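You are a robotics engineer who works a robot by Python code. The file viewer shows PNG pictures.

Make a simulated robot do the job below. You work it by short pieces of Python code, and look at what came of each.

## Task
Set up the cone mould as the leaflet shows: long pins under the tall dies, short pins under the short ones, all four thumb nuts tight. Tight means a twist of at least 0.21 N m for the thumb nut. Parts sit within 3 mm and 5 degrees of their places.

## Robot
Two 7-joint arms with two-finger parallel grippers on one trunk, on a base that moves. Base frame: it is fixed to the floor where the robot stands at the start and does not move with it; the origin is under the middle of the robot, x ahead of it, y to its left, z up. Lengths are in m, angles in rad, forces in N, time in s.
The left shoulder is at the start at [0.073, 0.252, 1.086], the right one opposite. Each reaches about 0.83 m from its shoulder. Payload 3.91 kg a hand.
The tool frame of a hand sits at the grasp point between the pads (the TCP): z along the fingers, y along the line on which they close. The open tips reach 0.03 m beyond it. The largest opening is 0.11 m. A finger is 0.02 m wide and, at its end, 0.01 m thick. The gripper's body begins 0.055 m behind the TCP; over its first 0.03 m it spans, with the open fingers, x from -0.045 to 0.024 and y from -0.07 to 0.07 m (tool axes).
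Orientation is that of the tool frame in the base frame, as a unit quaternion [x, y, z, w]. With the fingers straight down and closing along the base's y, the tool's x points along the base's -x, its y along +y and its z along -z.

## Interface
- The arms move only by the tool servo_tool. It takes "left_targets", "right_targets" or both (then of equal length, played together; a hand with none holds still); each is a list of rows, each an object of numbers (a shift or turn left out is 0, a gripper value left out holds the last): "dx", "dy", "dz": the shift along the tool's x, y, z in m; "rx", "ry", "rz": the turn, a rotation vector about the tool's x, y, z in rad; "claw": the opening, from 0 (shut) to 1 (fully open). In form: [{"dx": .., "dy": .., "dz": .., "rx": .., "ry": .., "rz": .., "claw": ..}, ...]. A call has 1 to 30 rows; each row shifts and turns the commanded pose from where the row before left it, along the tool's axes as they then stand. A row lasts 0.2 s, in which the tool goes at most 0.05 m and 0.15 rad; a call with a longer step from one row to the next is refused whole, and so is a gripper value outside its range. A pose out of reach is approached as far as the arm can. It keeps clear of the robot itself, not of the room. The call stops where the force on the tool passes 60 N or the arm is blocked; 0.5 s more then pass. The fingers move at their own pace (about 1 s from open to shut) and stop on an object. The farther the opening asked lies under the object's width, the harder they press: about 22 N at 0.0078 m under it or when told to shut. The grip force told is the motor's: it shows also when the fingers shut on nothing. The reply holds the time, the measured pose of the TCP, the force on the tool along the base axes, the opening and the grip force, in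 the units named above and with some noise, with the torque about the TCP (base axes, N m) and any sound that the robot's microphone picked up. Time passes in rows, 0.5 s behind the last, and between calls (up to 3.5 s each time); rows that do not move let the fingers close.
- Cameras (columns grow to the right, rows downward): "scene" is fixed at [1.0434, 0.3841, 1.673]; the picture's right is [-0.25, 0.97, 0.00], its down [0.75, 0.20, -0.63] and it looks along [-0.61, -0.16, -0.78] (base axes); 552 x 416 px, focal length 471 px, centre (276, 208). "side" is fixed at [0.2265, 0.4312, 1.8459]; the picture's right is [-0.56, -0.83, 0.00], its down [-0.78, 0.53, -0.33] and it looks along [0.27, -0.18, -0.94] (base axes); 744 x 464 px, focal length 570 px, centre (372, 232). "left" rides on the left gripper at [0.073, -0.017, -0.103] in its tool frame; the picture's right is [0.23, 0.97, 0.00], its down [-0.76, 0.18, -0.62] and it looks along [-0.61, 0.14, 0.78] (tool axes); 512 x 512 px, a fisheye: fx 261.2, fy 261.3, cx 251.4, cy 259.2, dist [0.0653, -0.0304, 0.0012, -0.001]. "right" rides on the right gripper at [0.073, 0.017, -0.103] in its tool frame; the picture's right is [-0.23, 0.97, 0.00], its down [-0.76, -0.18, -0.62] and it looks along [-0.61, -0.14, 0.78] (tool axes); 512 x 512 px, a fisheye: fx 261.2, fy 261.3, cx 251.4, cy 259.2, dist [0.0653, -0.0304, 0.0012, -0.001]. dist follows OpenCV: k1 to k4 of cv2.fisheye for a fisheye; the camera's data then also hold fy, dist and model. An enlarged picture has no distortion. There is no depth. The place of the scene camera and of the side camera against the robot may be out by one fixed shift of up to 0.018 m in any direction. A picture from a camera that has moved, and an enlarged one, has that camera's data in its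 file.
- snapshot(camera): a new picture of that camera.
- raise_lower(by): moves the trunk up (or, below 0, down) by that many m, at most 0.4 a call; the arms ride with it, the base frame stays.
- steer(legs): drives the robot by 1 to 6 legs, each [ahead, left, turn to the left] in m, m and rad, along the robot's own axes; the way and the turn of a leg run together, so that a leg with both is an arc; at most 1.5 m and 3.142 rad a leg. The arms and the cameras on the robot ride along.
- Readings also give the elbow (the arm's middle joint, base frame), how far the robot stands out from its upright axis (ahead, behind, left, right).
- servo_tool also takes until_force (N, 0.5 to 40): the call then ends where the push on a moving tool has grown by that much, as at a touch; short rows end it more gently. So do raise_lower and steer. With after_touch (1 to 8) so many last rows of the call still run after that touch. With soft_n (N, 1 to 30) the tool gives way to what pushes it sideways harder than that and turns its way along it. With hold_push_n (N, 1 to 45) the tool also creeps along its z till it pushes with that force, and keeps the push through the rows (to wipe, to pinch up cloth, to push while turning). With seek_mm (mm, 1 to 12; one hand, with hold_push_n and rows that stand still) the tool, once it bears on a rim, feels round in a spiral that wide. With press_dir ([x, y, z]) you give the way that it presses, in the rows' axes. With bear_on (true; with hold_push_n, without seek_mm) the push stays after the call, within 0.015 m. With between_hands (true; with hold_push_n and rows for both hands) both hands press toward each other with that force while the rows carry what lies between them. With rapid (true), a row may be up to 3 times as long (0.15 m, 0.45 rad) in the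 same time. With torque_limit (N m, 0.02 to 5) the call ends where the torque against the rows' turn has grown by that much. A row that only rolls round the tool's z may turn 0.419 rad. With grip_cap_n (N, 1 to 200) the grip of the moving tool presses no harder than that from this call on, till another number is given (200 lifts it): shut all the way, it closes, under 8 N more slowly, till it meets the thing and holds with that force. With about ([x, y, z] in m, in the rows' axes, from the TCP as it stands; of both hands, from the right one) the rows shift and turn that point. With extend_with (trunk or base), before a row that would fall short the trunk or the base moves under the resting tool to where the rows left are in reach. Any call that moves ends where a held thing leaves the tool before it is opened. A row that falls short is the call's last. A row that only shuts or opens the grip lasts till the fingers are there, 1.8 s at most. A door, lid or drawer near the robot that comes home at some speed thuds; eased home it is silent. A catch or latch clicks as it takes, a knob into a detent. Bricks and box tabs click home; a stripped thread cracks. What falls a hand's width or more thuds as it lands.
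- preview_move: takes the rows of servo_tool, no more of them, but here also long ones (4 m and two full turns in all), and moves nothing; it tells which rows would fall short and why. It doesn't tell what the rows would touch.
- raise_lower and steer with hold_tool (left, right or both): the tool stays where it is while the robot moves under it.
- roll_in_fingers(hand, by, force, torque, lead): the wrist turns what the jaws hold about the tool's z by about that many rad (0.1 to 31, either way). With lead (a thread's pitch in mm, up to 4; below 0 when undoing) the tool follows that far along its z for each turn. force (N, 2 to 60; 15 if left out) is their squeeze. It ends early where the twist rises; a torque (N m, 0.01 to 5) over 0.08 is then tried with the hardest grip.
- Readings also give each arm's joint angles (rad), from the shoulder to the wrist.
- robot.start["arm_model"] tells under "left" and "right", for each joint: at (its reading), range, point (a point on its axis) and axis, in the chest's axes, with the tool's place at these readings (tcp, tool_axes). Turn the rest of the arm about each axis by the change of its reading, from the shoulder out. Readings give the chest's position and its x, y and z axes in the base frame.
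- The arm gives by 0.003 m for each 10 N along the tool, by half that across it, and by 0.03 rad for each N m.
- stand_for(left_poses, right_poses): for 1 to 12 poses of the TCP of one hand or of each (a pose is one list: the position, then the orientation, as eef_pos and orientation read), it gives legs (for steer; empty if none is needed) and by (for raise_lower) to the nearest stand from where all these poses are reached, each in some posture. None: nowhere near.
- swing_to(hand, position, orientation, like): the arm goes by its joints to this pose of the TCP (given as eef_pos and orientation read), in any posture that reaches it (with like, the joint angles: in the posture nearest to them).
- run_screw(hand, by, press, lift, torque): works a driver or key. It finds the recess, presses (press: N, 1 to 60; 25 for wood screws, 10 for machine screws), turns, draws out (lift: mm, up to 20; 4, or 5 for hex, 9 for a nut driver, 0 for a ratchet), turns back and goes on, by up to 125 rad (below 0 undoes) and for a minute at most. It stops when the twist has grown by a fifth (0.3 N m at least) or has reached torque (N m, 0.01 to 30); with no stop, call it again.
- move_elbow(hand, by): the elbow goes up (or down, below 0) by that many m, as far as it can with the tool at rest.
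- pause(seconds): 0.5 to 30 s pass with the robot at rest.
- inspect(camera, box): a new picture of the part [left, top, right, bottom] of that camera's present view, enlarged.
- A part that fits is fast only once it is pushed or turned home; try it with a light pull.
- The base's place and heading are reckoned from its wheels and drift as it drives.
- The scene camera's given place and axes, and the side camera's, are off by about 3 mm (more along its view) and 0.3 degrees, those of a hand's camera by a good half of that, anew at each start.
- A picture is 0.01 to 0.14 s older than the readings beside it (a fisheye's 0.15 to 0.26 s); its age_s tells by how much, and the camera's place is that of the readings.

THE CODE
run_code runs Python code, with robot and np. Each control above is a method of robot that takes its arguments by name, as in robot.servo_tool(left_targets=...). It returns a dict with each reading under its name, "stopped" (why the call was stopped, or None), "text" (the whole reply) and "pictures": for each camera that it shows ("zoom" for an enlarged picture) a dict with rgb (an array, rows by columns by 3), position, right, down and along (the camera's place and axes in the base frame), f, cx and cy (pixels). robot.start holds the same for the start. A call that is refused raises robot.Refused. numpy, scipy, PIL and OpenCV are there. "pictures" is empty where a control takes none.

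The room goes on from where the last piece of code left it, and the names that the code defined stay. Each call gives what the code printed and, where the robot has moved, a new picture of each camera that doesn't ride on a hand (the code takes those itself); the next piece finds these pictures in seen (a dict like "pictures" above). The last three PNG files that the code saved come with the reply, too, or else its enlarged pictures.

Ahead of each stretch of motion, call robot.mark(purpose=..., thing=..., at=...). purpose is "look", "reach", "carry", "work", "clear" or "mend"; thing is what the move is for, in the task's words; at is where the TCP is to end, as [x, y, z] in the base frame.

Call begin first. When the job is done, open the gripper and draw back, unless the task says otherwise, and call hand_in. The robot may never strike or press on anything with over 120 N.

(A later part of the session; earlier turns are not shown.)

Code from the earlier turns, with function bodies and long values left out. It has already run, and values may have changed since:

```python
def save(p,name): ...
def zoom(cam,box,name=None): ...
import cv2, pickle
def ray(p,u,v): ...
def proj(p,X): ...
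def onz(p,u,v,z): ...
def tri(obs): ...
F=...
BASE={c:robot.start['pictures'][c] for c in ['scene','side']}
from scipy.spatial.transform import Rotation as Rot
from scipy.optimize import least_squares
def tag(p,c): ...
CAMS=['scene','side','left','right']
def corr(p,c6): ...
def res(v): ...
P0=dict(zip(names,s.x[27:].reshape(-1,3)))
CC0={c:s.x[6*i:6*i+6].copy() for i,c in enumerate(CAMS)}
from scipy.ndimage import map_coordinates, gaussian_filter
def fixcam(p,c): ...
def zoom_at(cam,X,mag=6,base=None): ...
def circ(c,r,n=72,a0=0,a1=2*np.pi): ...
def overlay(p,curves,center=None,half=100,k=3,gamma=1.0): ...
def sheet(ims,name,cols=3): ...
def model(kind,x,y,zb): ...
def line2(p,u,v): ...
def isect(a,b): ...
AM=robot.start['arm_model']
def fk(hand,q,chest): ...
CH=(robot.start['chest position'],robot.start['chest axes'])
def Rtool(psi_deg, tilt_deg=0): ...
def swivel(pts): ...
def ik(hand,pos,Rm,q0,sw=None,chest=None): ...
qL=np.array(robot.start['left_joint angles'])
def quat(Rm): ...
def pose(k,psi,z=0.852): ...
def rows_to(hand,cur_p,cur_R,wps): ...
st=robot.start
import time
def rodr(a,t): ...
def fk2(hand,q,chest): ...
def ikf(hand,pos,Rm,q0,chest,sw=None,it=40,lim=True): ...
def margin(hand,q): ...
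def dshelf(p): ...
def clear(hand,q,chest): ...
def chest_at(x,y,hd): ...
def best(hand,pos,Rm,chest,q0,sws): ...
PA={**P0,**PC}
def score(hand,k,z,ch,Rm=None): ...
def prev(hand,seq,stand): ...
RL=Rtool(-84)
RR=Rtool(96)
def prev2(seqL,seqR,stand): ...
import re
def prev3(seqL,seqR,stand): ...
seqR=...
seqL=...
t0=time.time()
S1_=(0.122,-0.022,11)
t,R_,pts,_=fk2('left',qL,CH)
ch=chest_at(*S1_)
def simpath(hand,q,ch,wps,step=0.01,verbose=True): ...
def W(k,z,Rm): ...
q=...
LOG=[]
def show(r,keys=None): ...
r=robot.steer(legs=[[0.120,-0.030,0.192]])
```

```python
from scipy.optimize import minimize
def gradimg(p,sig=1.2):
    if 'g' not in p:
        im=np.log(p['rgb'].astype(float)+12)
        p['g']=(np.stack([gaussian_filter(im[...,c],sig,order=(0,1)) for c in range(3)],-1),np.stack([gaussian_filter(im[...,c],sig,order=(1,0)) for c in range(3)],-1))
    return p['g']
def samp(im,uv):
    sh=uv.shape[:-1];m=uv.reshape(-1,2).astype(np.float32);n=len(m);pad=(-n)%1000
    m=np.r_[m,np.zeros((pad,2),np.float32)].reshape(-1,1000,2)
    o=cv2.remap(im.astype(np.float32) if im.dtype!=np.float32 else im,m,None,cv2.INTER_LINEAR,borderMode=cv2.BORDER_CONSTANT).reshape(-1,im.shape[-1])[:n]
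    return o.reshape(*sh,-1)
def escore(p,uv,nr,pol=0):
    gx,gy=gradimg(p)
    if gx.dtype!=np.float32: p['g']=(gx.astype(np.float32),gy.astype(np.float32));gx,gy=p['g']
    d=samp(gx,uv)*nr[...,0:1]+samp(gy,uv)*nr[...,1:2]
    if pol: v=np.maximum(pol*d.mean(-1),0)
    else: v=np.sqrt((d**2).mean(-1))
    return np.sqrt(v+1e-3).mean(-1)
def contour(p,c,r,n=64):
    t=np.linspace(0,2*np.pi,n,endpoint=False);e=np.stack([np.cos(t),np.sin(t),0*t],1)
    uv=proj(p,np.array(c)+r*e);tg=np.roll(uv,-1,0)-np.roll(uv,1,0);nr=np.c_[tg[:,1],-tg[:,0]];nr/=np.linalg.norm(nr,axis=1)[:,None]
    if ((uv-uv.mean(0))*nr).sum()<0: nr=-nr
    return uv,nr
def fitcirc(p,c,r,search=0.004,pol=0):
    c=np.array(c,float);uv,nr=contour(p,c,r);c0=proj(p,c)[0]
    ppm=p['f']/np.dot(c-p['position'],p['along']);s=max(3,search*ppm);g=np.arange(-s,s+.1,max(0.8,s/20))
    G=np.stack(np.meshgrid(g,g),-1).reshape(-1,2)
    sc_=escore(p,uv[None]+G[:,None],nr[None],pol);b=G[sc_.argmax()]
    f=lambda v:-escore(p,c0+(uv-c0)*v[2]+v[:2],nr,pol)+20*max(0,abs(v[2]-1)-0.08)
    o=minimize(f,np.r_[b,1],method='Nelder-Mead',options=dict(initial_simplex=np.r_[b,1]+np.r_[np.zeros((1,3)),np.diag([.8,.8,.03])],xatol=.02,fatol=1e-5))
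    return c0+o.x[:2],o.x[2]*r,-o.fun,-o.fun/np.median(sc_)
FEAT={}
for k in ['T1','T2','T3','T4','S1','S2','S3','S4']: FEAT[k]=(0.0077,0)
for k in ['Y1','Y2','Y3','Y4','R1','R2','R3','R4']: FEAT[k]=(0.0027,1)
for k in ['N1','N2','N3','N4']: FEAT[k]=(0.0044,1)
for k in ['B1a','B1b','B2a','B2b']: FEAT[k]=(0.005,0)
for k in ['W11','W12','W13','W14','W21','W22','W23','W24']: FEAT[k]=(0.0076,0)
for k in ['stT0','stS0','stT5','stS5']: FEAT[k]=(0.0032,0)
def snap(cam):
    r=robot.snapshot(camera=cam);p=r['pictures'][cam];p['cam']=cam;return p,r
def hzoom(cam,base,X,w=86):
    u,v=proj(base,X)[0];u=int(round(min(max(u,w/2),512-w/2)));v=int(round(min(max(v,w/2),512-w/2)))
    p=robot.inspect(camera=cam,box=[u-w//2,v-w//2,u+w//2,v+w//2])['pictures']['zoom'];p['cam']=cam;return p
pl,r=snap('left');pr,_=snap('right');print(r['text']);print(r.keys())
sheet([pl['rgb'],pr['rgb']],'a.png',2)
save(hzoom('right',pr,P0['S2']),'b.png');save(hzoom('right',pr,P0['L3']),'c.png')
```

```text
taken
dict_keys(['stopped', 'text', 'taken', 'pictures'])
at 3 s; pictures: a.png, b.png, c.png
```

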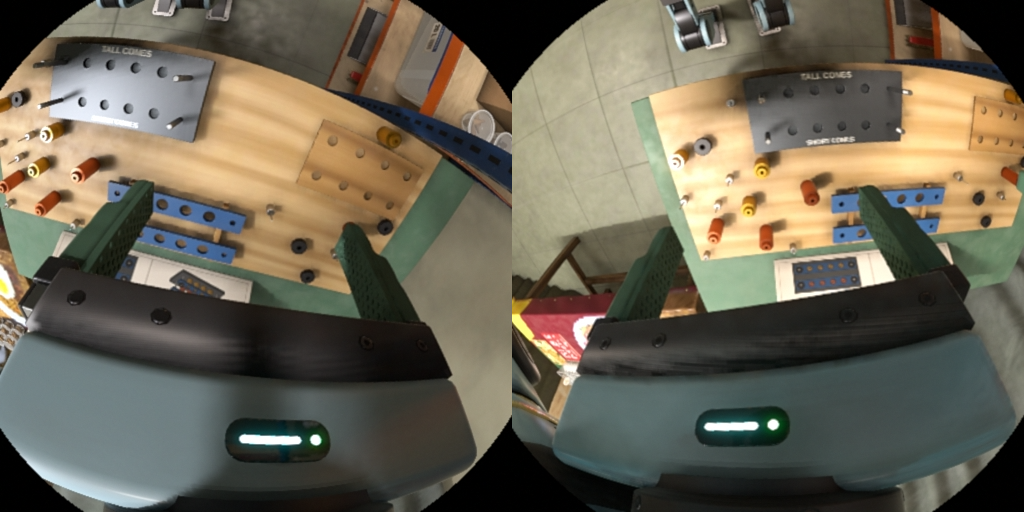

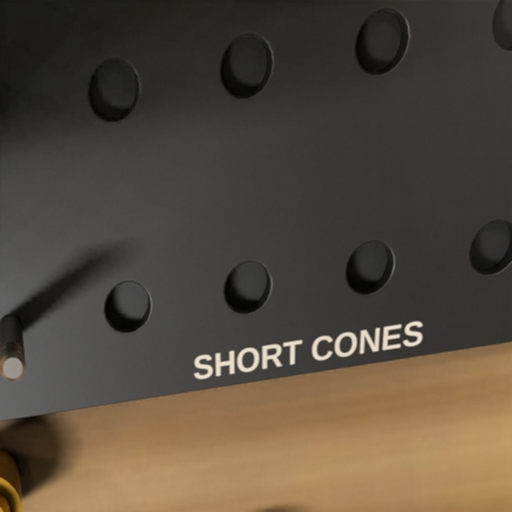

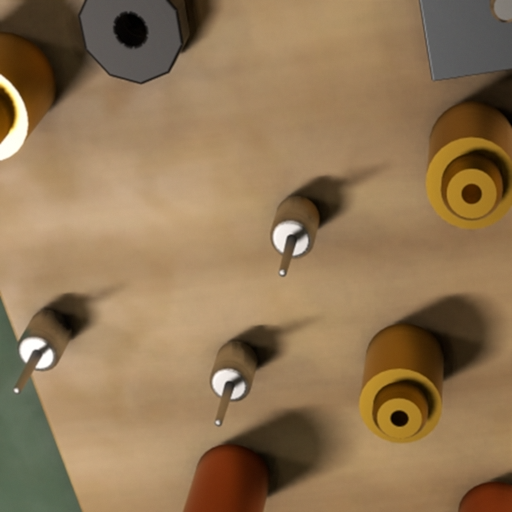

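```python
def Rc(p): 
    M=np.c_[p['right'],p['down'],p['along']];u,_,vt=np.linalg.svd(M);return u@vt
def applyc(p,c6):
    q={k:v for k,v in p.items()};M=Rc(p);q['position']=np.array(p['position'])+M@c6[:3];M2=M@Rot.from_rotvec(c6[3:]).as_matrix()
    q['right'],q['down'],q['along']=M2.T;return q
CC={c:np.r_[Rc(BASE[c]).T@CC0[c][:3],Rc(BASE[c]).T@CC0[c][3:]] for c in CAMS}
PW={k:v.copy() for k,v in P0.items()}
def cdir(p,u,v):
    d=np.array([(u-p['cx'])/p['f'],(v-p['cy'])/p['f'],1.]);return d/np.linalg.norm(d)
def measure(cam,keys,base=None,search=0.005,w=86,maxang=62):
    if base is None: base,_=snap(cam)
    b=applyc(base,CC[cam]);obs={};ims=[];tiles=[]
    for k in keys:
        X=PW[k];d=X-b['position'];d/=np.linalg.norm(d)
        if d@b['along']<np.cos(np.radians(maxang)): continue
        u,v=proj(b,X)[0];H,W_=base['rgb'].shape[:2]
        if not(8<u<W_-8 and 8<v<H-8): continue
        if cam in('left','right') and v>345: continue
        r_,pol=FEAT[k];p=None
        for t in tiles:
            uv=proj(t,circ(X,r_+search+0.001,12))
            if uv.min()>4 and uv[:,0].max()<t['rgb'].shape[1]-4 and uv[:,1].max()<t['rgb'].shape[0]-4: p=t;break
        if p is None:
            if cam in('left','right'):
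                ww=int(max(w,np.ptp(proj(b,circ(X,r_+search+0.002,12)),axis=0).max()*1.3))//2*2
                p=applyc(hzoom(cam,b,X,ww),CC[cam])
            else: p=applyc(zoom_at(cam,X,base=b),CC[cam])
            tiles.append(p)
        uv,rr,sc_,ratio=fitcirc(p,X,r_,search,pol)
        obs[k]=(cdir(p,*uv),rr,sc_,ratio,p['f'])
        Xf=onz(p,*uv,X[2]);half=int(np.ptp(proj(p,circ(Xf,r_)),axis=0).max()*0.8+8)
        o=overlay(p,[circ(Xf,rr,48)],Xf,half=half,k=max(1,140/(2*half)),gamma=0.6);o=cv2.resize(o,(140,140))
        cv2.putText(o,k,(2,14),0,0.5,(255,0,0),1);ims.append(o)
    return dict(cam=cam,base={k:v for k,v in base.items() if k not in('rgb','g')},obs=obs,stand=STAND,ims=ims)
STAND=1;VIEWS=[]
t0=time.time()
vs=[measure(c,list(FEAT),search=0.007) for c in ['left','right']]
sheet(vs[0]['ims'],'a.png',10);sheet(vs[1]['ims'],'b.png',10)
vf=[measure(c,list(FEAT),search=0.003) for c in ['scene','side']]
sheet(vf[0]['ims']+vf[1]['ims'],'c.png',12)
print(time.time()-t0)
```

```text
92.70179295539856
at 3 s; pictures: a.png, b.png, c.png
```

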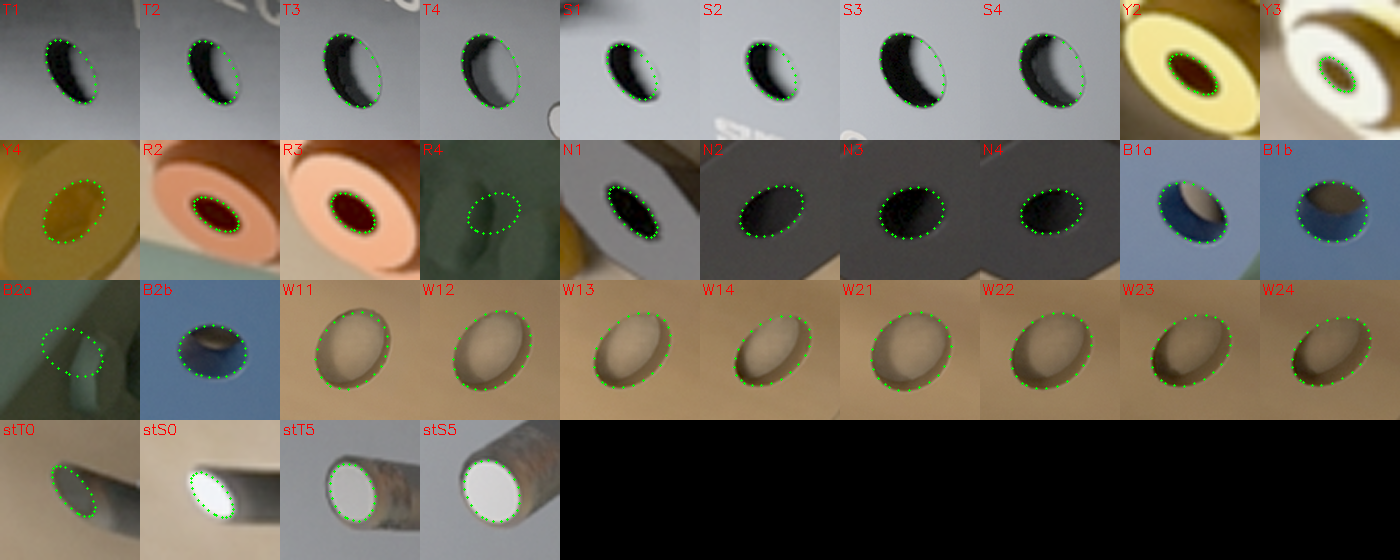

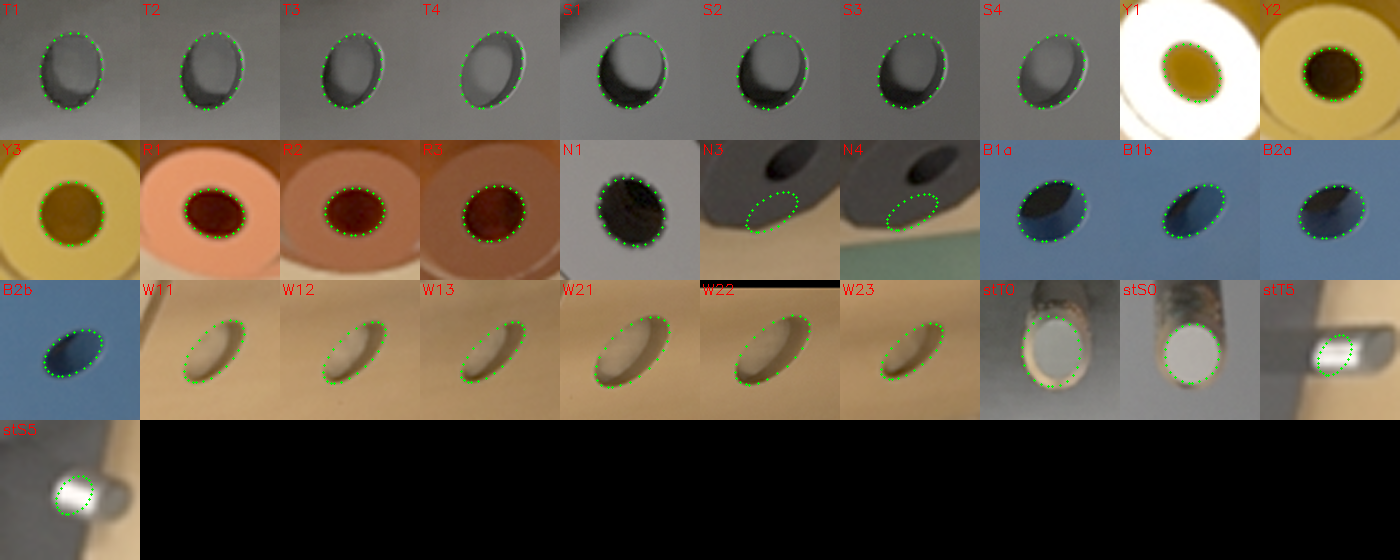

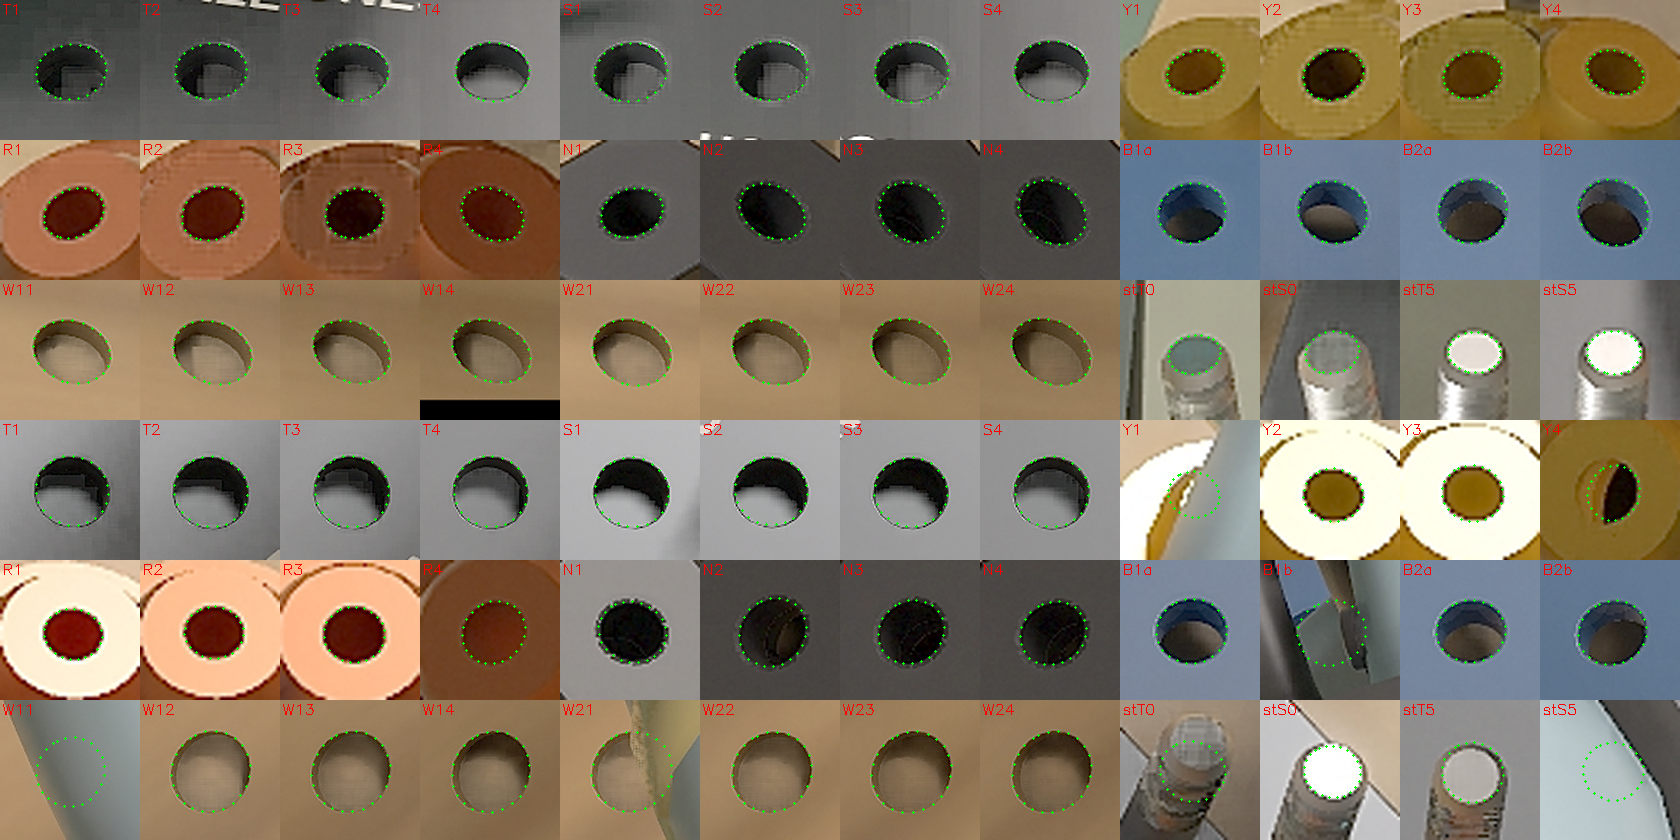

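```python
def drop(v,ks):
    for k in ks: v['obs'].pop(k,None)
drop(vs[0],['R4','B2a']);drop(vs[1],['N3','N4','stT5','stS5','stT0']);drop(vf[1],['Y1','Y4','B1b','W11','W21','stT0','stS5'])
VIEWS=vs+vf
for v in VIEWS: v['sig']=0.00025 if v['cam'] in('left','right') else 0.00015
# start-stand manual picks
old={}
for k in F:
    for p,u,w in F[k]:
        d=old.setdefault(p['cam'],dict(cam=p['cam'],base={a:b for a,b in BASE[p['cam']].items() if a not in('rgb','g')},obs={},stand=0,sig=0.0012 if p['cam'] in('left','right') else 0.0005))
        d['obs'][k]=(cdir(p,u,w),)
VIEWS+=list(old.values())
GRID={**{'T%d'%(i+1):(-.03,-.06+.04*i) for i in range(4)},**{'S%d'%(i+1):(.03,-.06+.04*i) for i in range(4)},'stT0':(-.03,-.1),'stT5':(-.03,.1),'stS0':(.03,-.1),'stS5':(.03,.1)}
PLATE=np.array([0.4477,0.1727,0.8284,np.radians(5.83),0.074,0.056])
def platepts(pl):
    c,s=np.cos(pl[3]),np.sin(pl[3])
    return {k:np.array([pl[0]+c*a-s*b,pl[1]+s*a+c*b,pl[2]+(pl[4] if k[:3]=='stT' else pl[5] if k[:3]=='stS' else 0)]) for k,(a,b) in GRID.items()}
DRIFT={0:np.zeros(3)}
def BA(verbose=True,posesig=(0.0004,0.0008)):
    global PLATE
    free=sorted({k for v in VIEWS for k in v['obs'] if k not in GRID});hv=[i for i,v in enumerate(VIEWS) if v['cam'] in('left','right')]
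    stands=sorted(DRIFT)
    x0=np.r_[np.concatenate([CC[c] for c in CAMS]),PLATE,np.concatenate([DRIFT[s] for s in stands]),np.concatenate([PW[k] for k in free]),np.concatenate([VIEWS[i].get('dp',np.zeros(6)) for i in hv])]
    n1=30+3*len(stands);n2=n1+3*len(free)
    pre=[(Rc(v['base']),np.array(v['base']['position']),list(v['obs']),np.array([o[0] for o in v['obs'].values()])) for v in VIEWS]
    def f(x,detail=False):
        cc={c:x[6*i:6*i+6] for i,c in enumerate(CAMS)};P=platepts(x[24:30]);P.update(zip(free,x[n1:n2].reshape(-1,3)));dp=dict(zip(hv,x[n2:].reshape(-1,6)))
        dr=dict(zip(stands,x[30:n1].reshape(-1,3)));r=[];det=[]
        for i,(v,(M,pos,ks,D)) in enumerate(zip(VIEWS,pre)):
            c6=cc[v['cam']]+(dp[i] if i in dp else 0);o=pos+M@c6[:3];M2=M@Rot.from_rotvec(c6[3:]).as_matrix()
            if i in dp and v['stand'] in dr:
                d=dr[v['stand']];Rz=rodr([0,0,1.],d[2]);o=Rz@(o-[.45,.2,0])+[.45+d[0],.2+d[1],0];M2=Rz@M2
            X=(np.array([P[k] for k in ks])-o)@M2;dist=np.linalg.norm(X,axis=1);e=np.cross(X/dist[:,None],D)
            sg=np.maximum(v['sig'],0.00008/dist)
            r.append((e/sg[:,None]).ravel());det.append(dict(zip(ks,np.round(np.linalg.norm(e,axis=1)*dist*1000,2))))
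        if detail: return det
        for c in CAMS[:2]: r+=[cc[c][:3]/0.01,cc[c][3:]/0.01]
        for c in CAMS[2:]: r+=[cc[c][:3]/0.0025,cc[c][3:]/0.003]
        for d in dr.values(): r.append(d/[.005,.005,.01])
        for d in dp.values(): r+=[d[:3]/posesig[0],d[3:]/posesig[1]]
        for a,b in [('Y1','Y4'),('Y2','Y4'),('Y3','Y4'),('R1','R4'),('R2','R4'),('R3','R4'),('N1','N2'),('N1','N4'),('N1','N3'),('L1','L2'),('L2','L3'),('L3','L4'),('s1','s2'),('s2','s3'),('s3','s4')]: r.append([(P[a][2]-P[b][2])/0.0001])
        return np.concatenate(r)
    s=least_squares(f,x0,loss='soft_l1',f_scale=2,x_scale=1e-3,max_nfev=40);x=s.x
    for i,c in enumerate(CAMS): CC[c]=x[6*i:6*i+6].copy()
    PLATE=x[24:30].copy();PW.update(platepts(PLATE));PW.update(zip(free,x[n1:n2].reshape(-1,3).copy()))
    for s_,d in zip(stands,x[30:n1].reshape(-1,3)): DRIFT[s_]=d.copy()
    for i,d in zip(hv,x[n2:].reshape(-1,6)): VIEWS[i]['dp']=d.copy()
    sd_=np.sqrt(np.diag(np.linalg.inv(s.jac.T@s.jac)))
    if verbose:
        for i,c in enumerate(CAMS): print(c,np.round(CC[c][:3]*1000,2),np.round(np.degrees(CC[c][3:]),3),'+-',np.round(sd_[6*i:6*i+3]*1000,2))
        print('plate',PLATE,np.degrees(PLATE[3]),'+-',np.round(sd_[24:28]*1000,2),'drift',DRIFT)
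        for v,d in zip(VIEWS,f(x,True)): print(v['cam'],v['stand'],'n',len(d),'med',np.median(list(d.values())),{k:float(e) for k,e in d.items() if e>0.7},np.round(v['dp']*1000,1) if 'dp' in v else '')
t0=time.time();BA();print(time.time()-t0)
for k in ['L1','L2','L3','L4','s1','s2','s3','s4','Y2','R2','N1','B1a','stT0','stS0']: print(k,PW[k])
for kk in ['T','Y','N','B','st']: print(kk,np.median([o[1] for v in VIEWS[:4] for k,o in v['obs'].items() if k.startswith(kk)]))
```

```text
scene [11.55  0.64 -1.24] [-0.059 -0.12  -0.338] +- [2.38 2.24 1.87]
side [ 0.36 10.73 -0.3 ] [-0.053 -0.099 -0.392] +- [2.21 2.02 2.07]
left [-0.5   1.44  3.09] [-0.132 -0.164 -0.104] +- [1.83 1.84 2.12]
right [-1.97 -0.85 -2.78] [0.036 0.02  0.048] +- [1.86 1.83 2.12]
plate [0.4455 0.1745 0.8284 0.1101 0.074  0.0558] 6.306076849526045 +- [1.94 1.86 2.01 2.18] drift {0: array([-0.0033,  0.0022,  0.0096])}
left 1 n 32 med 0.095 {} [ 0.2 -0.8  0.2  1.4  0.   0.2]
right 1 n 26 med 0.09 {} [-0.1  0.2  0.6 -0.3 -0.6  0.1]
scene 1 n 36 med 0.07500000000000001 {} 
side 1 n 29 med 0.07 {} 
left 0 n 28 med 0.37 {'N1': 1.16, 'N2': 1.41, 'N4': 0.76} [-0.3  0.9 -0.1 -1.8 -0.2 -0.4]
right 0 n 28 med 0.33499999999999996 {'stT0': 0.84, 'stS0': 0.76, 'R1': 1.22, 's3': 0.85, 'B2b': 0.89} [ 0.1 -0.2 -0.7  0.3  0.7 -0.1]
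scene 0 n 45 med 0.35 {'Y2': 1.21, 'R1': 1.08, 'R3': 2.27, 'N1': 0.8, 's3': 1.67, 'R4': 1.26, 'N2': 1.34, 'N3': 1.26} 
side 0 n 37 med 0.32 {'L2': 0.83, 's1': 0.86, 's3': 0.77, 'N3': 0.84, 's4': 0.92} 
7.2062668800354
L1 [ 0.599  -0.0769  0.8563]
L2 [ 0.6123 -0.0156  0.8563]
L3 [0.5638 0.011  0.8563]
L4 [0.5486 0.4579 0.8563]
s1 [ 0.7296 -0.0558  0.8412]
s2 [0.717  0.1253 0.8412]
s3 [0.4349 0.0245 0.8412]
s4 [0.5774 0.6104 0.8411]
Y2 [0.6153 0.0415 0.8524]
R2 [0.6784 0.0704 0.8703]
N1 [ 0.5021 -0.0285  0.8265]
B1a [0.6128 0.2097 0.8322]
stT0 [0.4267 0.0718 0.9024]
stS0 [0.4863 0.0784 0.8842]
T 0.007679540511187114
Y 0.002873331216401986
N 0.004426959474974922
B 0.005071314996697004
st 0.0029605882975740827
at 3 s; pictures: none, as the robot has not moved
```

```python
from scipy.spatial.transform import Slerp
LAST=LOG[-1]
MOUNT={}
POSELOG={'left':[],'right':[]}
def rdpose(r,h): return np.array(r[h+'_eef_pos'],float),Rot.from_quat(r[h+'_orientation']).as_matrix()
def logpose(h,r,b):
    p,R_=rdpose(r,h);POSELOG[h].append((p,R_,np.array(b['position']),Rc(b)))
    ts=np.array([R_.T@(c-p) for p,R_,c,M in POSELOG[h]]);Rs=Rot.from_matrix([R_.T@M for p,R_,c,M in POSELOG[h]])
    MOUNT[h]=(ts.mean(0),Rs.mean().as_matrix());return ts
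def campose(h,b):
    t,Rm=MOUNT[h];R_=Rc(b)@Rm.T;return np.array(b['position'])-R_@t,R_
for h,b in(('left',pl),('right',pr)):
    logpose(h,st,BASE[h]);print(h,logpose(h,LAST,b))
CUR={h:campose(h,b) for h,b in(('left',pl),('right',pr))}
CLAW={'left':1.0,'right':1.0};SN={}
def refresh(h,r):
    b,_=snap(h);SN[h]=b;logpose(h,r,b);CUR[h]=campose(h,b);return b
def polyline(pts,rad):
    pts=[np.array(p,float) for p in pts];out=[pts[0]]
    for i in range(1,len(pts)-1):
        a,b,c=pts[i-1:i+2];la,lc=np.linalg.norm(b-a),np.linalg.norm(c-b);r_=rad[i-1] if np.ndim(rad) else rad
        ra=min(r_,la*(0.5 if i>1 else 0.9));rc=min(r_,lc*(0.5 if i<len(pts)-2 else 0.9))
        p0=b+(a-b)/la*ra;p1=b+(c-b)/lc*rc
        out+=[(1-t)**2*p0+2*t*(1-t)*b+t*t*p1 for t in np.linspace(0,1,12)]
    out.append(pts[-1]);return np.array(out)
def plan(h,wps,R1=None,rad=0.03,v=0.036,rot=(0.0,1.0),claw=None,cw=(0.1,0.7),n=None,start=None,v0=0.008,v1=0.005,acc=0.010):
    p0,R0=start or CUR[h];R1=R0 if R1 is None else R1
    P=polyline([p0]+list(wps),rad);s=np.r_[0,np.cumsum(np.linalg.norm(np.diff(P,axis=0),axis=1))];Lh=s[-1]
    rv=Rot.from_matrix(R0.T@R1).as_rotvec();ang=np.linalg.norm(rv)
    ss=np.linspace(0,Lh,400);vv=np.minimum(v,np.minimum(np.sqrt((v0/2)**2+2*acc*ss),np.sqrt((v1/2)**2+2*acc*0.6*(Lh-ss))))
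    tt=np.r_[0,np.cumsum(np.diff(ss)/(0.5*(vv[1:]+vv[:-1])))]
    N=n or max(int(np.ceil(tt[-1])),int(np.ceil(ang*1.25/0.14/(rot[1]-rot[0]))),1)
    u=np.arange(1,N+1)/N;sk=np.interp(u*tt[-1],tt,ss);pos=np.stack([np.interp(sk,s,P[:,i]) for i in range(3)],1)
    w=np.clip((u-rot[0])/(rot[1]-rot[0]),0,1);w=0.5*w+0.5*(3*w*w-2*w**3)
    Rs=[R0@Rot.from_rotvec(rv*x).as_matrix() for x in w]
    rows=rows_to(h,p0,R0,list(zip(pos,Rs)));cl=np.full(N,CLAW[h])
    if claw is not None:
        cl=CLAW[h]+(claw-CLAW[h])*np.clip((u-cw[0])/(cw[1]-cw[0]),0,1)
        for r_,c in zip(rows,cl): r_['claw']=float(c)
    return dict(h=h,rows=rows,pos=pos,Rs=Rs,claw=cl)
def brief(r,hs):
    for h in hs:
        p,R_=CUR[h];z=R_[:,2];psi=np.degrees(np.arctan2(-R_[1,0],-R_[0,0]))
        print(h,'tcp',p,'rd',np.array(r[h+'_eef_pos']),'psi %.2f'%psi,'z',z[:2],'F',r[h+'_contact_force'],'w',r[h+'_gripper_width'],'g',r[h+'_finger_force'],'q',np.round(r[h+'_joint angles'],2))
        if h=='left': print('  elbow',r['left_elbow'],'clear',clear('left',np.array(r['left_joint angles']),(r['chest position'],r['chest axes'])))
    ex=[l for l in r['text'].split('\n') if not re.match(r'(left_|right_|time_s|trunk travel|robot x|stands out|chest )',l)]
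    print('  t',r['time_s'],'stopped',r['stopped'],ex)
def run(*pls,**kw):
    global LAST
    n=max(len(p['rows']) for p in pls);args={}
    for p in pls: args[p['h']+'_targets']=p['rows']+[{'dx':0.0}]*(n-len(p['rows']))
    r=robot.servo_tool(**args,**kw);LAST=r;LOG.append({k:v for k,v in r.items() if k!='pictures'})
    for p in pls:
        CLAW[p['h']]=float(p['claw'][-1]);refresh(p['h'],r)
    brief(r,[p['h'] for p in pls]);return r
def chest(): return (LAST['chest position'],LAST['chest axes'])
def simplan(p):
    h=p['h'];q=np.array(LAST[h+'_joint angles']);cm=np.full(5,999.)
    for x,R_ in zip(p['pos'],p['Rs']):
        q,e=ikf(h,x,R_,q,chest());cm=np.minimum(cm,clear(h,q,chest()))
    return np.round(q,2),cm
YAW=np.degrees(PLATE[3]);RL=Rtool(YAW-90);RR=Rtool(YAW+90)
def at(k,z): return np.r_[PW[k][:2],z]
pR=plan('right',[at('L3',0.97),at('L3',0.905)],RR,rad=0.06,rot=(0,0.85),claw=0.26)
pL=plan('left',[at('L4',0.97),at('L4',0.905)],RL,rad=0.06,rot=(0,0.85),claw=0.26)
n=max(len(pR['rows']),len(pL['rows']))
pR=plan('right',[at('L3',0.97),at('L3',0.905)],RR,rad=0.06,rot=(0,0.85),claw=0.26,n=n)
pL=plan('left',[at('L4',0.97),at('L4',0.905)],RL,rad=0.06,rot=(0,0.85),claw=0.26,n=n)
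print(n,simplan(pL),simplan(pR));t=robot.preview_move(left_targets=pL['rows'],right_targets=pR['rows'])['text'];print(t)
if 'every row' in t and simplan(pL)[1].min()>15:
    robot.mark(purpose='reach',thing='long pins',at=list(at('L3',0.851)))
    run(pL,pR)
    sheet([SN['left']['rgb'],SN['right']['rgb']],'a.png',2)
```

```text
left [[ 0.0747 -0.0158 -0.1003]
 [ 0.0724 -0.0168 -0.1017]]
right [[ 0.0714  0.0168 -0.1012]
 [ 0.0721  0.0166 -0.1039]]
18 (array([-0.27,  2.25,  0.51,  1.76,  1.98, -1.11, -1.13]), array([ 34.,  19.,  73., 212., 165.])) (array([ 1.88,  0.39, -1.29,  1.94,  1.44, -1.82,  0.01]), array([785., 771., 526., 516., 506.]))
every row is in reach
left tcp [0.5476 0.4589 0.9051] rd [0.5485 0.4589 0.9034] psi -83.85 z [-0.0037  0.0007] F [0.2, 0.1, 0.0] w 0.0283 g 0.1 q [-0.31  2.22  0.56  1.75  1.95 -1.14 -1.13]
  elbow [0.2709, 0.526, 1.2123] clear [ 30.  15.  71. 224. 192.]
right tcp [0.5636 0.0103 0.9052] rd [0.5642 0.0101 0.9042] psi 96.14 z [0.0018 0.0019] F [0.3, -0.1, 0.3] w 0.0282 g 0.1 q [ 2.06  0.42 -1.5   1.93  1.55 -1.63  0.02]
  t 7.2 stopped None ["left joints allow a turn about the tool's z of: [1.92, -4.363]", "right joints allow a turn about the tool's z of: [2.967, -2.967]"]
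at 7 s; pictures: scene, side, a.png
```

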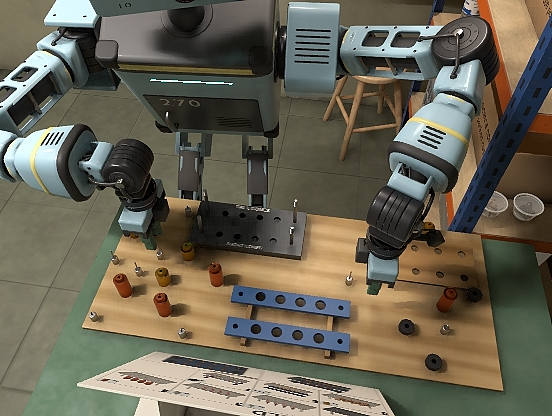

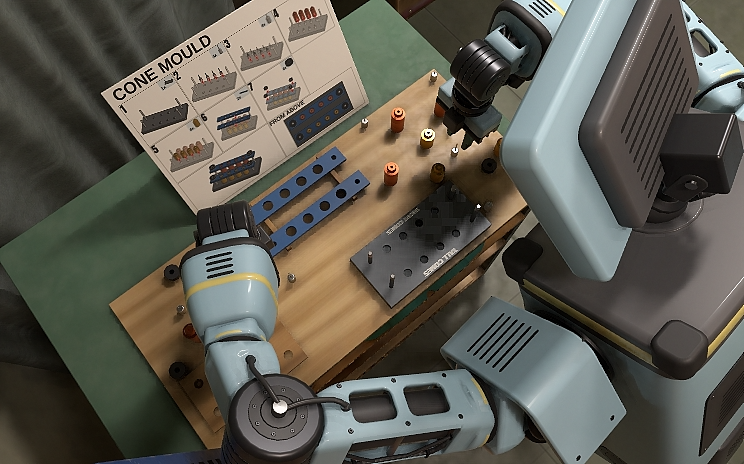

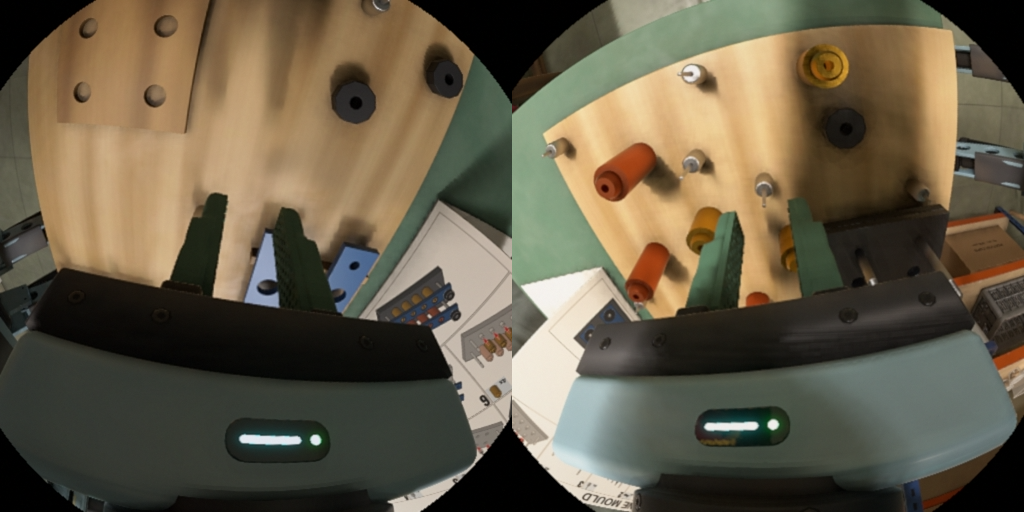

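```python
a=applyc(zoom('scene',[315,250,407,319],'a.png'),CC['scene']);b=applyc(zoom('side',[230,240,354,317],'b.png'),CC['side'])
c=applyc(zoom('left',[160,165,260,265],'c.png'),CC['left'])
```

```text
at 7 s; pictures: a.png, b.png, c.png
```

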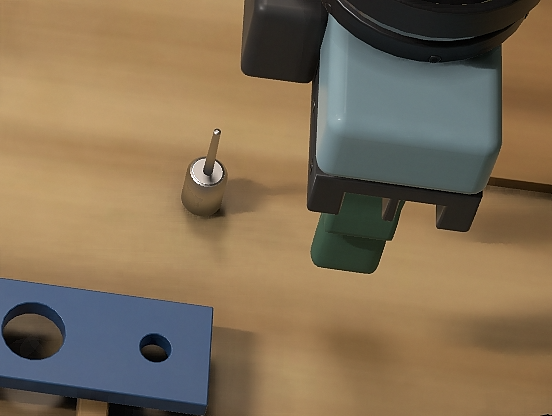

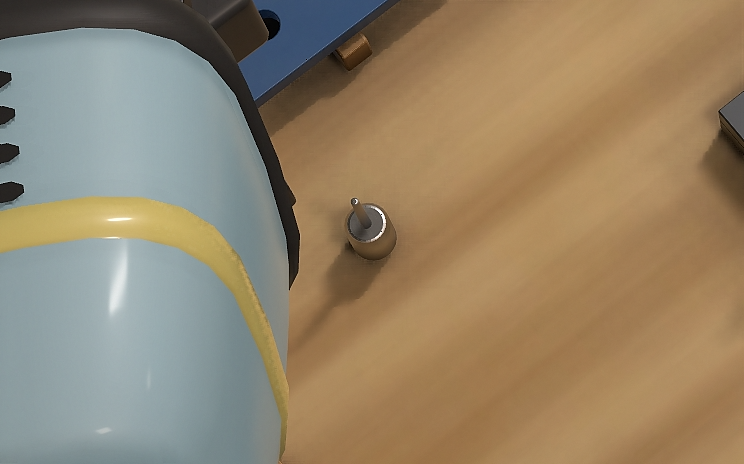

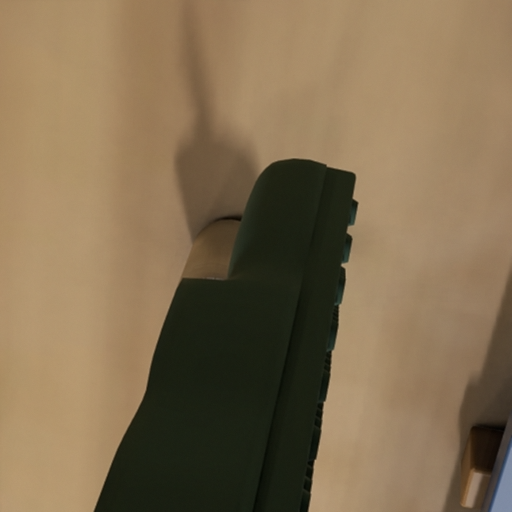

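```python
v1=measure('right',['Y1','N1','R1','R2','T1','Y2'],base=SN['right'],search=0.006,w=120)
v2=measure('left',['N3','N4','W11','W12','W21','W22','B2b'],base=SN['left'],search=0.006,w=120)
sheet(v1['ims']+v2['ims'],'a.png',7)
# outline model: circles (r,z,mode) and walls (r0,z0,r1,z1)
SHAPE={'L':dict(c=[(.006,.020,'all'),(.007,.019,'far'),(.007,.001,'near')],w=[(.007,.002,.007,.018),(.0018,.023,.0012,.044)],h=.046,r=.007),
       's':dict(c=[(.006,.020,'all'),(.007,.019,'far'),(.007,.001,'near')],w=[(.007,.002,.007,.018),(.0018,.023,.0013,.029)],h=.030,r=.007),
       'Y':dict(c=[(.00275,.042,'all'),(.007,.042,'all'),(.013,.034,'near'),(.013,.0,'near')],w=[(.013,.001,.013,.033)],h=.042,r=.013),
       'R':dict(c=[(.00275,.060,'all'),(.007,.060,'all'),(.013,.052,'near'),(.013,.0,'near')],w=[(.013,.001,.013,.051)],h=.060,r=.013),
       'N':dict(c=[(.0044,.0155,'all')],w=[],h=.0155,r=.015)}
def outline(p,kind,X,Rm=np.eye(3)):
    o=Rm.T@(np.array(p['position'])-X);a0=np.arctan2(o[1],o[0]);dh=np.hypot(o[0],o[1]);P=[];T=[]
    for r_,z,mode in SHAPE[kind]['c']:
        t={'all':np.linspace(0,2*np.pi,40,endpoint=False),'near':np.linspace(-1.3,1.3,20),'far':np.pi+np.linspace(-1.3,1.3,20)}[mode]+a0
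        P.append(np.c_[r_*np.cos(t),r_*np.sin(t),z+0*t]);T.append(np.c_[-np.sin(t),np.cos(t),0*t])
    for r0,z0,r1,z1 in SHAPE[kind]['w']:
        for sg in(-1,1):
            t=a0+sg*np.arccos(min(1,r0/dh));s=np.linspace(0,1,14);rr=r0+(r1-r0)*s
            P.append(np.c_[rr*np.cos(t),rr*np.sin(t),z0+(z1-z0)*s]);T.append(np.tile([0,0,1.],(14,1)))
    P=np.concatenate(P)@Rm.T+X;T=np.concatenate(T)@Rm.T;uv=proj(p,P);tg=proj(p,P+1e-4*T)-uv
    nr=np.c_[tg[:,1],-tg[:,0]];nr/=np.linalg.norm(nr,axis=1)[:,None]+1e-12
    return uv,nr,P
def fitpart(ps,kind,X0,search=0.004,Rm=np.eye(3),fz=False):
    X0=np.array(X0,float);g=np.arange(-search,search+1e-6,max(0.0003,search/25));G=np.stack(np.meshgrid(g,g),-1).reshape(-1,2);tot=0
    for p in ps:
        uv,nr,P=outline(p,kind,X0,Rm);Jx=(proj(p,P+1e-4*Rm[:,0])-uv)/1e-4;Jy=(proj(p,P+1e-4*Rm[:,1])-uv)/1e-4
        tot=tot+escore(p,uv[None]+G[:,0,None,None]*Jx[None]+G[:,1,None,None]*Jy[None],nr[None])
    b=G[tot.argmax()]*1000
    def f(v):
        X=X0+Rm@np.r_[v[:2],v[2] if fz else 0]/1000
        return -sum(escore(p,*outline(p,kind,X,Rm)[:2]) for p in ps)
    x0=np.r_[b,0] if fz else b
    o=minimize(f,x0,method='Nelder-Mead',options=dict(initial_simplex=x0+np.r_[np.zeros((1,len(x0))),0.3*np.eye(len(x0))],xatol=.01,fatol=1e-5))
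    X=X0+Rm@np.r_[o.x[:2],o.x[2] if fz else 0]/1000
    return X,-o.fun/np.median(tot)
def showpart(p,kind,X,Rm=np.eye(3),size=400):
    uv,nr,P=outline(p,kind,X,Rm);half=int(np.ptp(uv,axis=0).max()*0.65+10)
    return cv2.resize(overlay(p,[np.repeat(P,2,0)],P.mean(0),half=half,k=size/(2*half),gamma=0.7),(size,size))
X,e=tri([(a,217,132),(b,354,202)]);print(X,e)
ZT=PW['L3'][2]-0.0455
X,q_=fitpart([a,b],'L',np.r_[X[:2],ZT],fz=True);print(X,q_)
sheet([showpart(p,'L',X) for p in (a,b)],'b.png',2)
L4new=X
```

```text
[0.5195 0.4146 0.8557] [np.float64(0.1), np.float64(0.1)]
[0.5196 0.4145 0.8102] 1.8973637625491628
at 7 s; pictures: a.png, b.png
```

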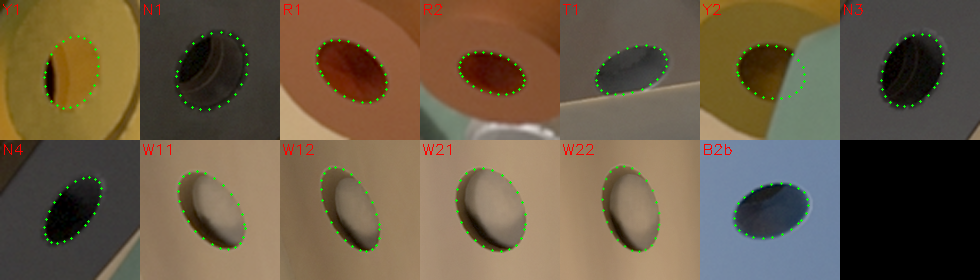

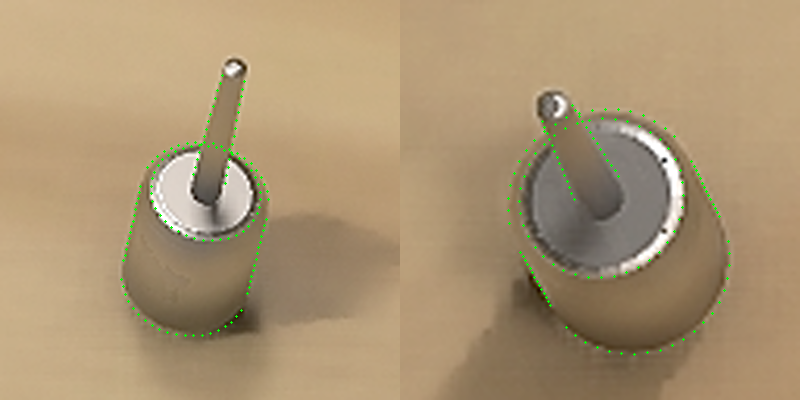

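```python
drop(v1,['T1','Y2'])
for v in(v1,v2): v['sig']=0.0005
VIEWS+=[v1,v2];BA()
a=applyc(zoom('scene',[315,250,407,319]),CC['scene']);b=applyc(zoom('side',[230,240,354,317]),CC['side'])
X,q_=fitpart([a,b],'L',np.r_[L4new[:2],PW['L3'][2]-0.0455],search=0.006,fz=True);print('L4',X,q_,'L3',PW['L3'])
def fingercurves(h,w):
    p,R_=CUR[h];cv=[]
    for sg in(-1,1):
        y=sg*w/2;s=np.linspace(0,1,30)[:,None]
        for a_,b_ in [((.01,y,.03),(.01,y,-.04)),((.01,y,.03),(-.01,y,.03)),((-.01,y,.03),(-.01,y,-.04)),((.01,y,.03),(.01,y+sg*.01,.03)),((.01,y+sg*.01,.03),(.01,y+sg*.01,.0))]:
            cv.append(p+(np.array(a_)+s*(np.array(b_)-np.array(a_)))@R_.T)
    return cv
ims=[]
for h in('left','right'):
    z=applyc(zoom(h,[176,170,346,340]),CC[h])
    ims.append(overlay(z,fingercurves(h,LAST[h+'_gripper_width']),k=1.6,gamma=0.55))
sheet(ims,'a.png',2)
```

```text
scene [13.    0.32 -1.46] [-0.074 -0.155 -0.378] +- [0.99 1.48 1.57]
side [-0.02 11.32 -0.63] [-0.043 -0.12  -0.439] +- [1.21 1.16 1.89]
left [0.44 1.73 3.07] [-0.107 -0.155 -0.135] +- [0.46 1.28 1.57]
right [-1.18 -0.95 -2.52] [0.029 0.081 0.009] +- [0.52 1.28 1.57]
plate [0.4456 0.1754 0.8287 0.1109 0.074  0.0558] 6.356966402497292 +- [0.33 0.35 1.97 1.57] drift {0: array([-0.0033,  0.0021,  0.0097])}
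left 1 n 32 med 0.1 {} [ 0.2 -0.7  0.1  0.9  0.3  0. ]
right 1 n 26 med 0.08499999999999999 {} [-0.1  0.4  0.1 -0.5 -1.   0.2]
scene 1 n 36 med 0.08 {} 
side 1 n 29 med 0.07 {} 
left 0 n 28 med 0.375 {'N1': 1.18, 'N2': 1.43, 'N4': 0.78} [-0.2  1.  -0.2 -2.  -0.1 -0.4]
right 0 n 28 med 0.31 {'stT0': 0.82, 'stS0': 0.75, 'R1': 1.31, 's3': 0.85, 'B2b': 0.84} [ 0.  -0.1 -1.   0.2  0.6  0.1]
scene 0 n 45 med 0.35 {'Y2': 1.21, 'R1': 1.09, 'R3': 2.27, 'N1': 0.8, 's3': 1.64, 'R4': 1.26, 'N2': 1.34, 'N3': 1.24, 'W11': 0.71} 
side 0 n 37 med 0.33 {'L2': 0.86, 's1': 0.88, 's3': 0.77, 'N3': 0.82, 's4': 0.92} 
right 1 n 4 med 0.025 {} [ 0.  -0.3  0.5  0.3  0.4 -0.2]
left 1 n 7 med 0.05 {} [ 0.1 -0.1  0.1  0.4 -0.4  0.3]
L4 [0.5194 0.4154 0.8106] 2.154792899862606 L3 [0.564  0.012  0.8566]
at 7 s; pictures: a.png
```

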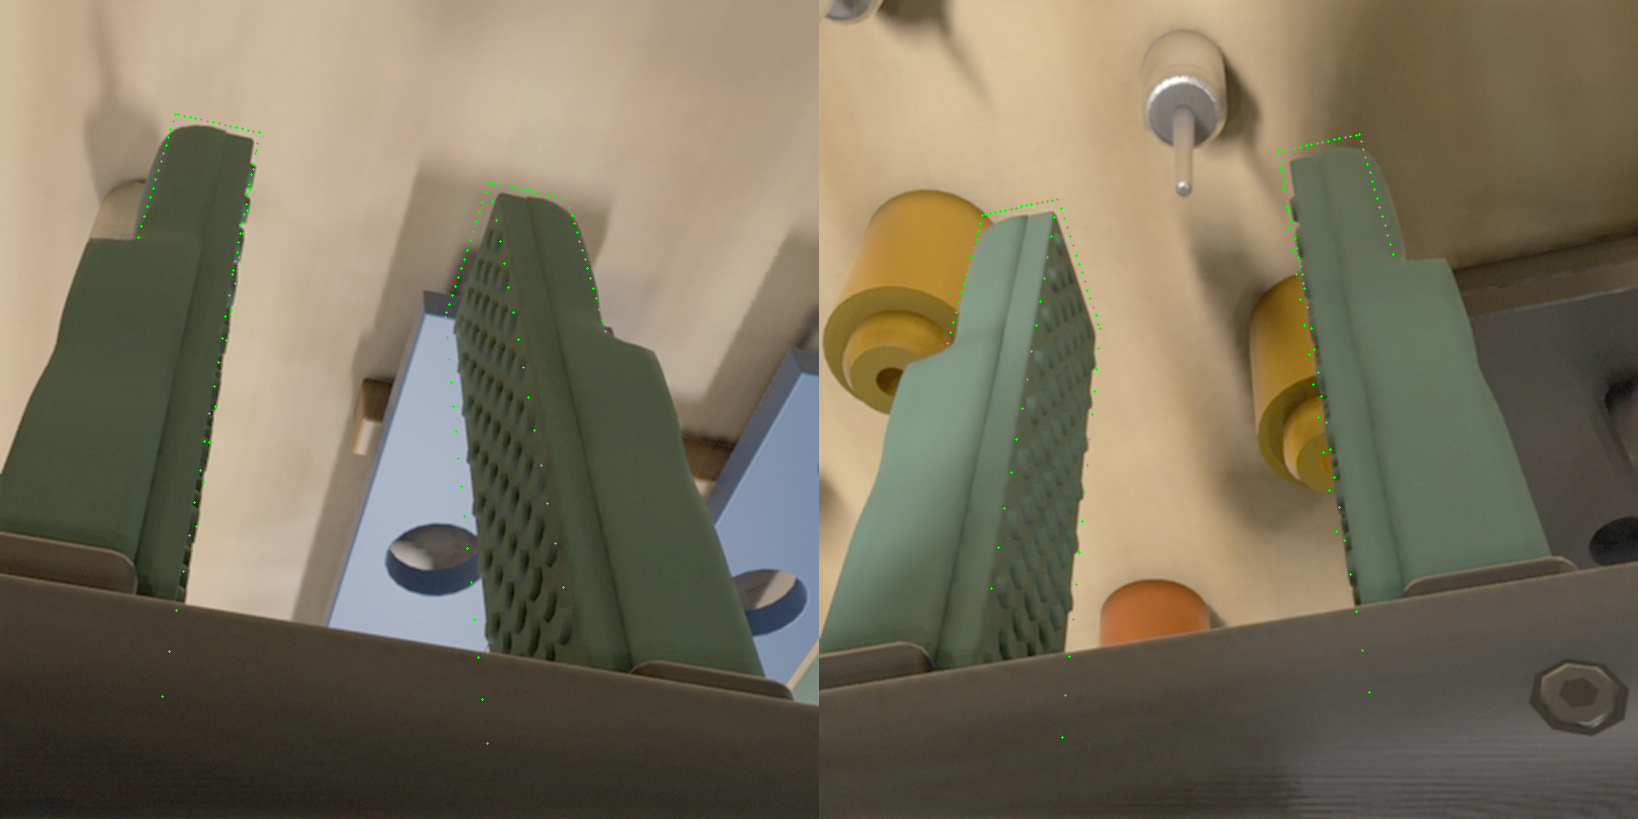

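```python
ims=[]
for h in('left','right'):
    CUR[h]=campose(h,SN[h]);p,R_=CUR[h];tip=p+R_@[0,0,0.025]
    z=applyc(zoom_at('scene',tip),CC['scene']);w=LAST[h+'_gripper_width'];cv=[];s=np.linspace(0,1,30)[:,None]
    for sg in(-1,1):
        y=sg*(w/2+0.0105)
        for a_,b_ in [((.01,y,.03),(.01,y,0)),((.01,y,.03),(-.01,y,.03)),((-.01,y,.03),(-.01,y,0))]:
            cv.append(p+(np.array(a_)+s*(np.array(b_)-np.array(a_)))@R_.T)
    ims.append(overlay(z,cv,tip,half=100,k=4,gamma=0.6));print(h,p,z['f']/np.linalg.norm(tip-z['position'])*4/1000,'px/mm')
sheet(ims,'a.png',2)
```

```text
left [0.5476 0.4589 0.9051] 12.063490354151732 px/mm
right [0.5636 0.0103 0.9052] 11.152197780070972 px/mm
at 7 s; pictures: a.png
```

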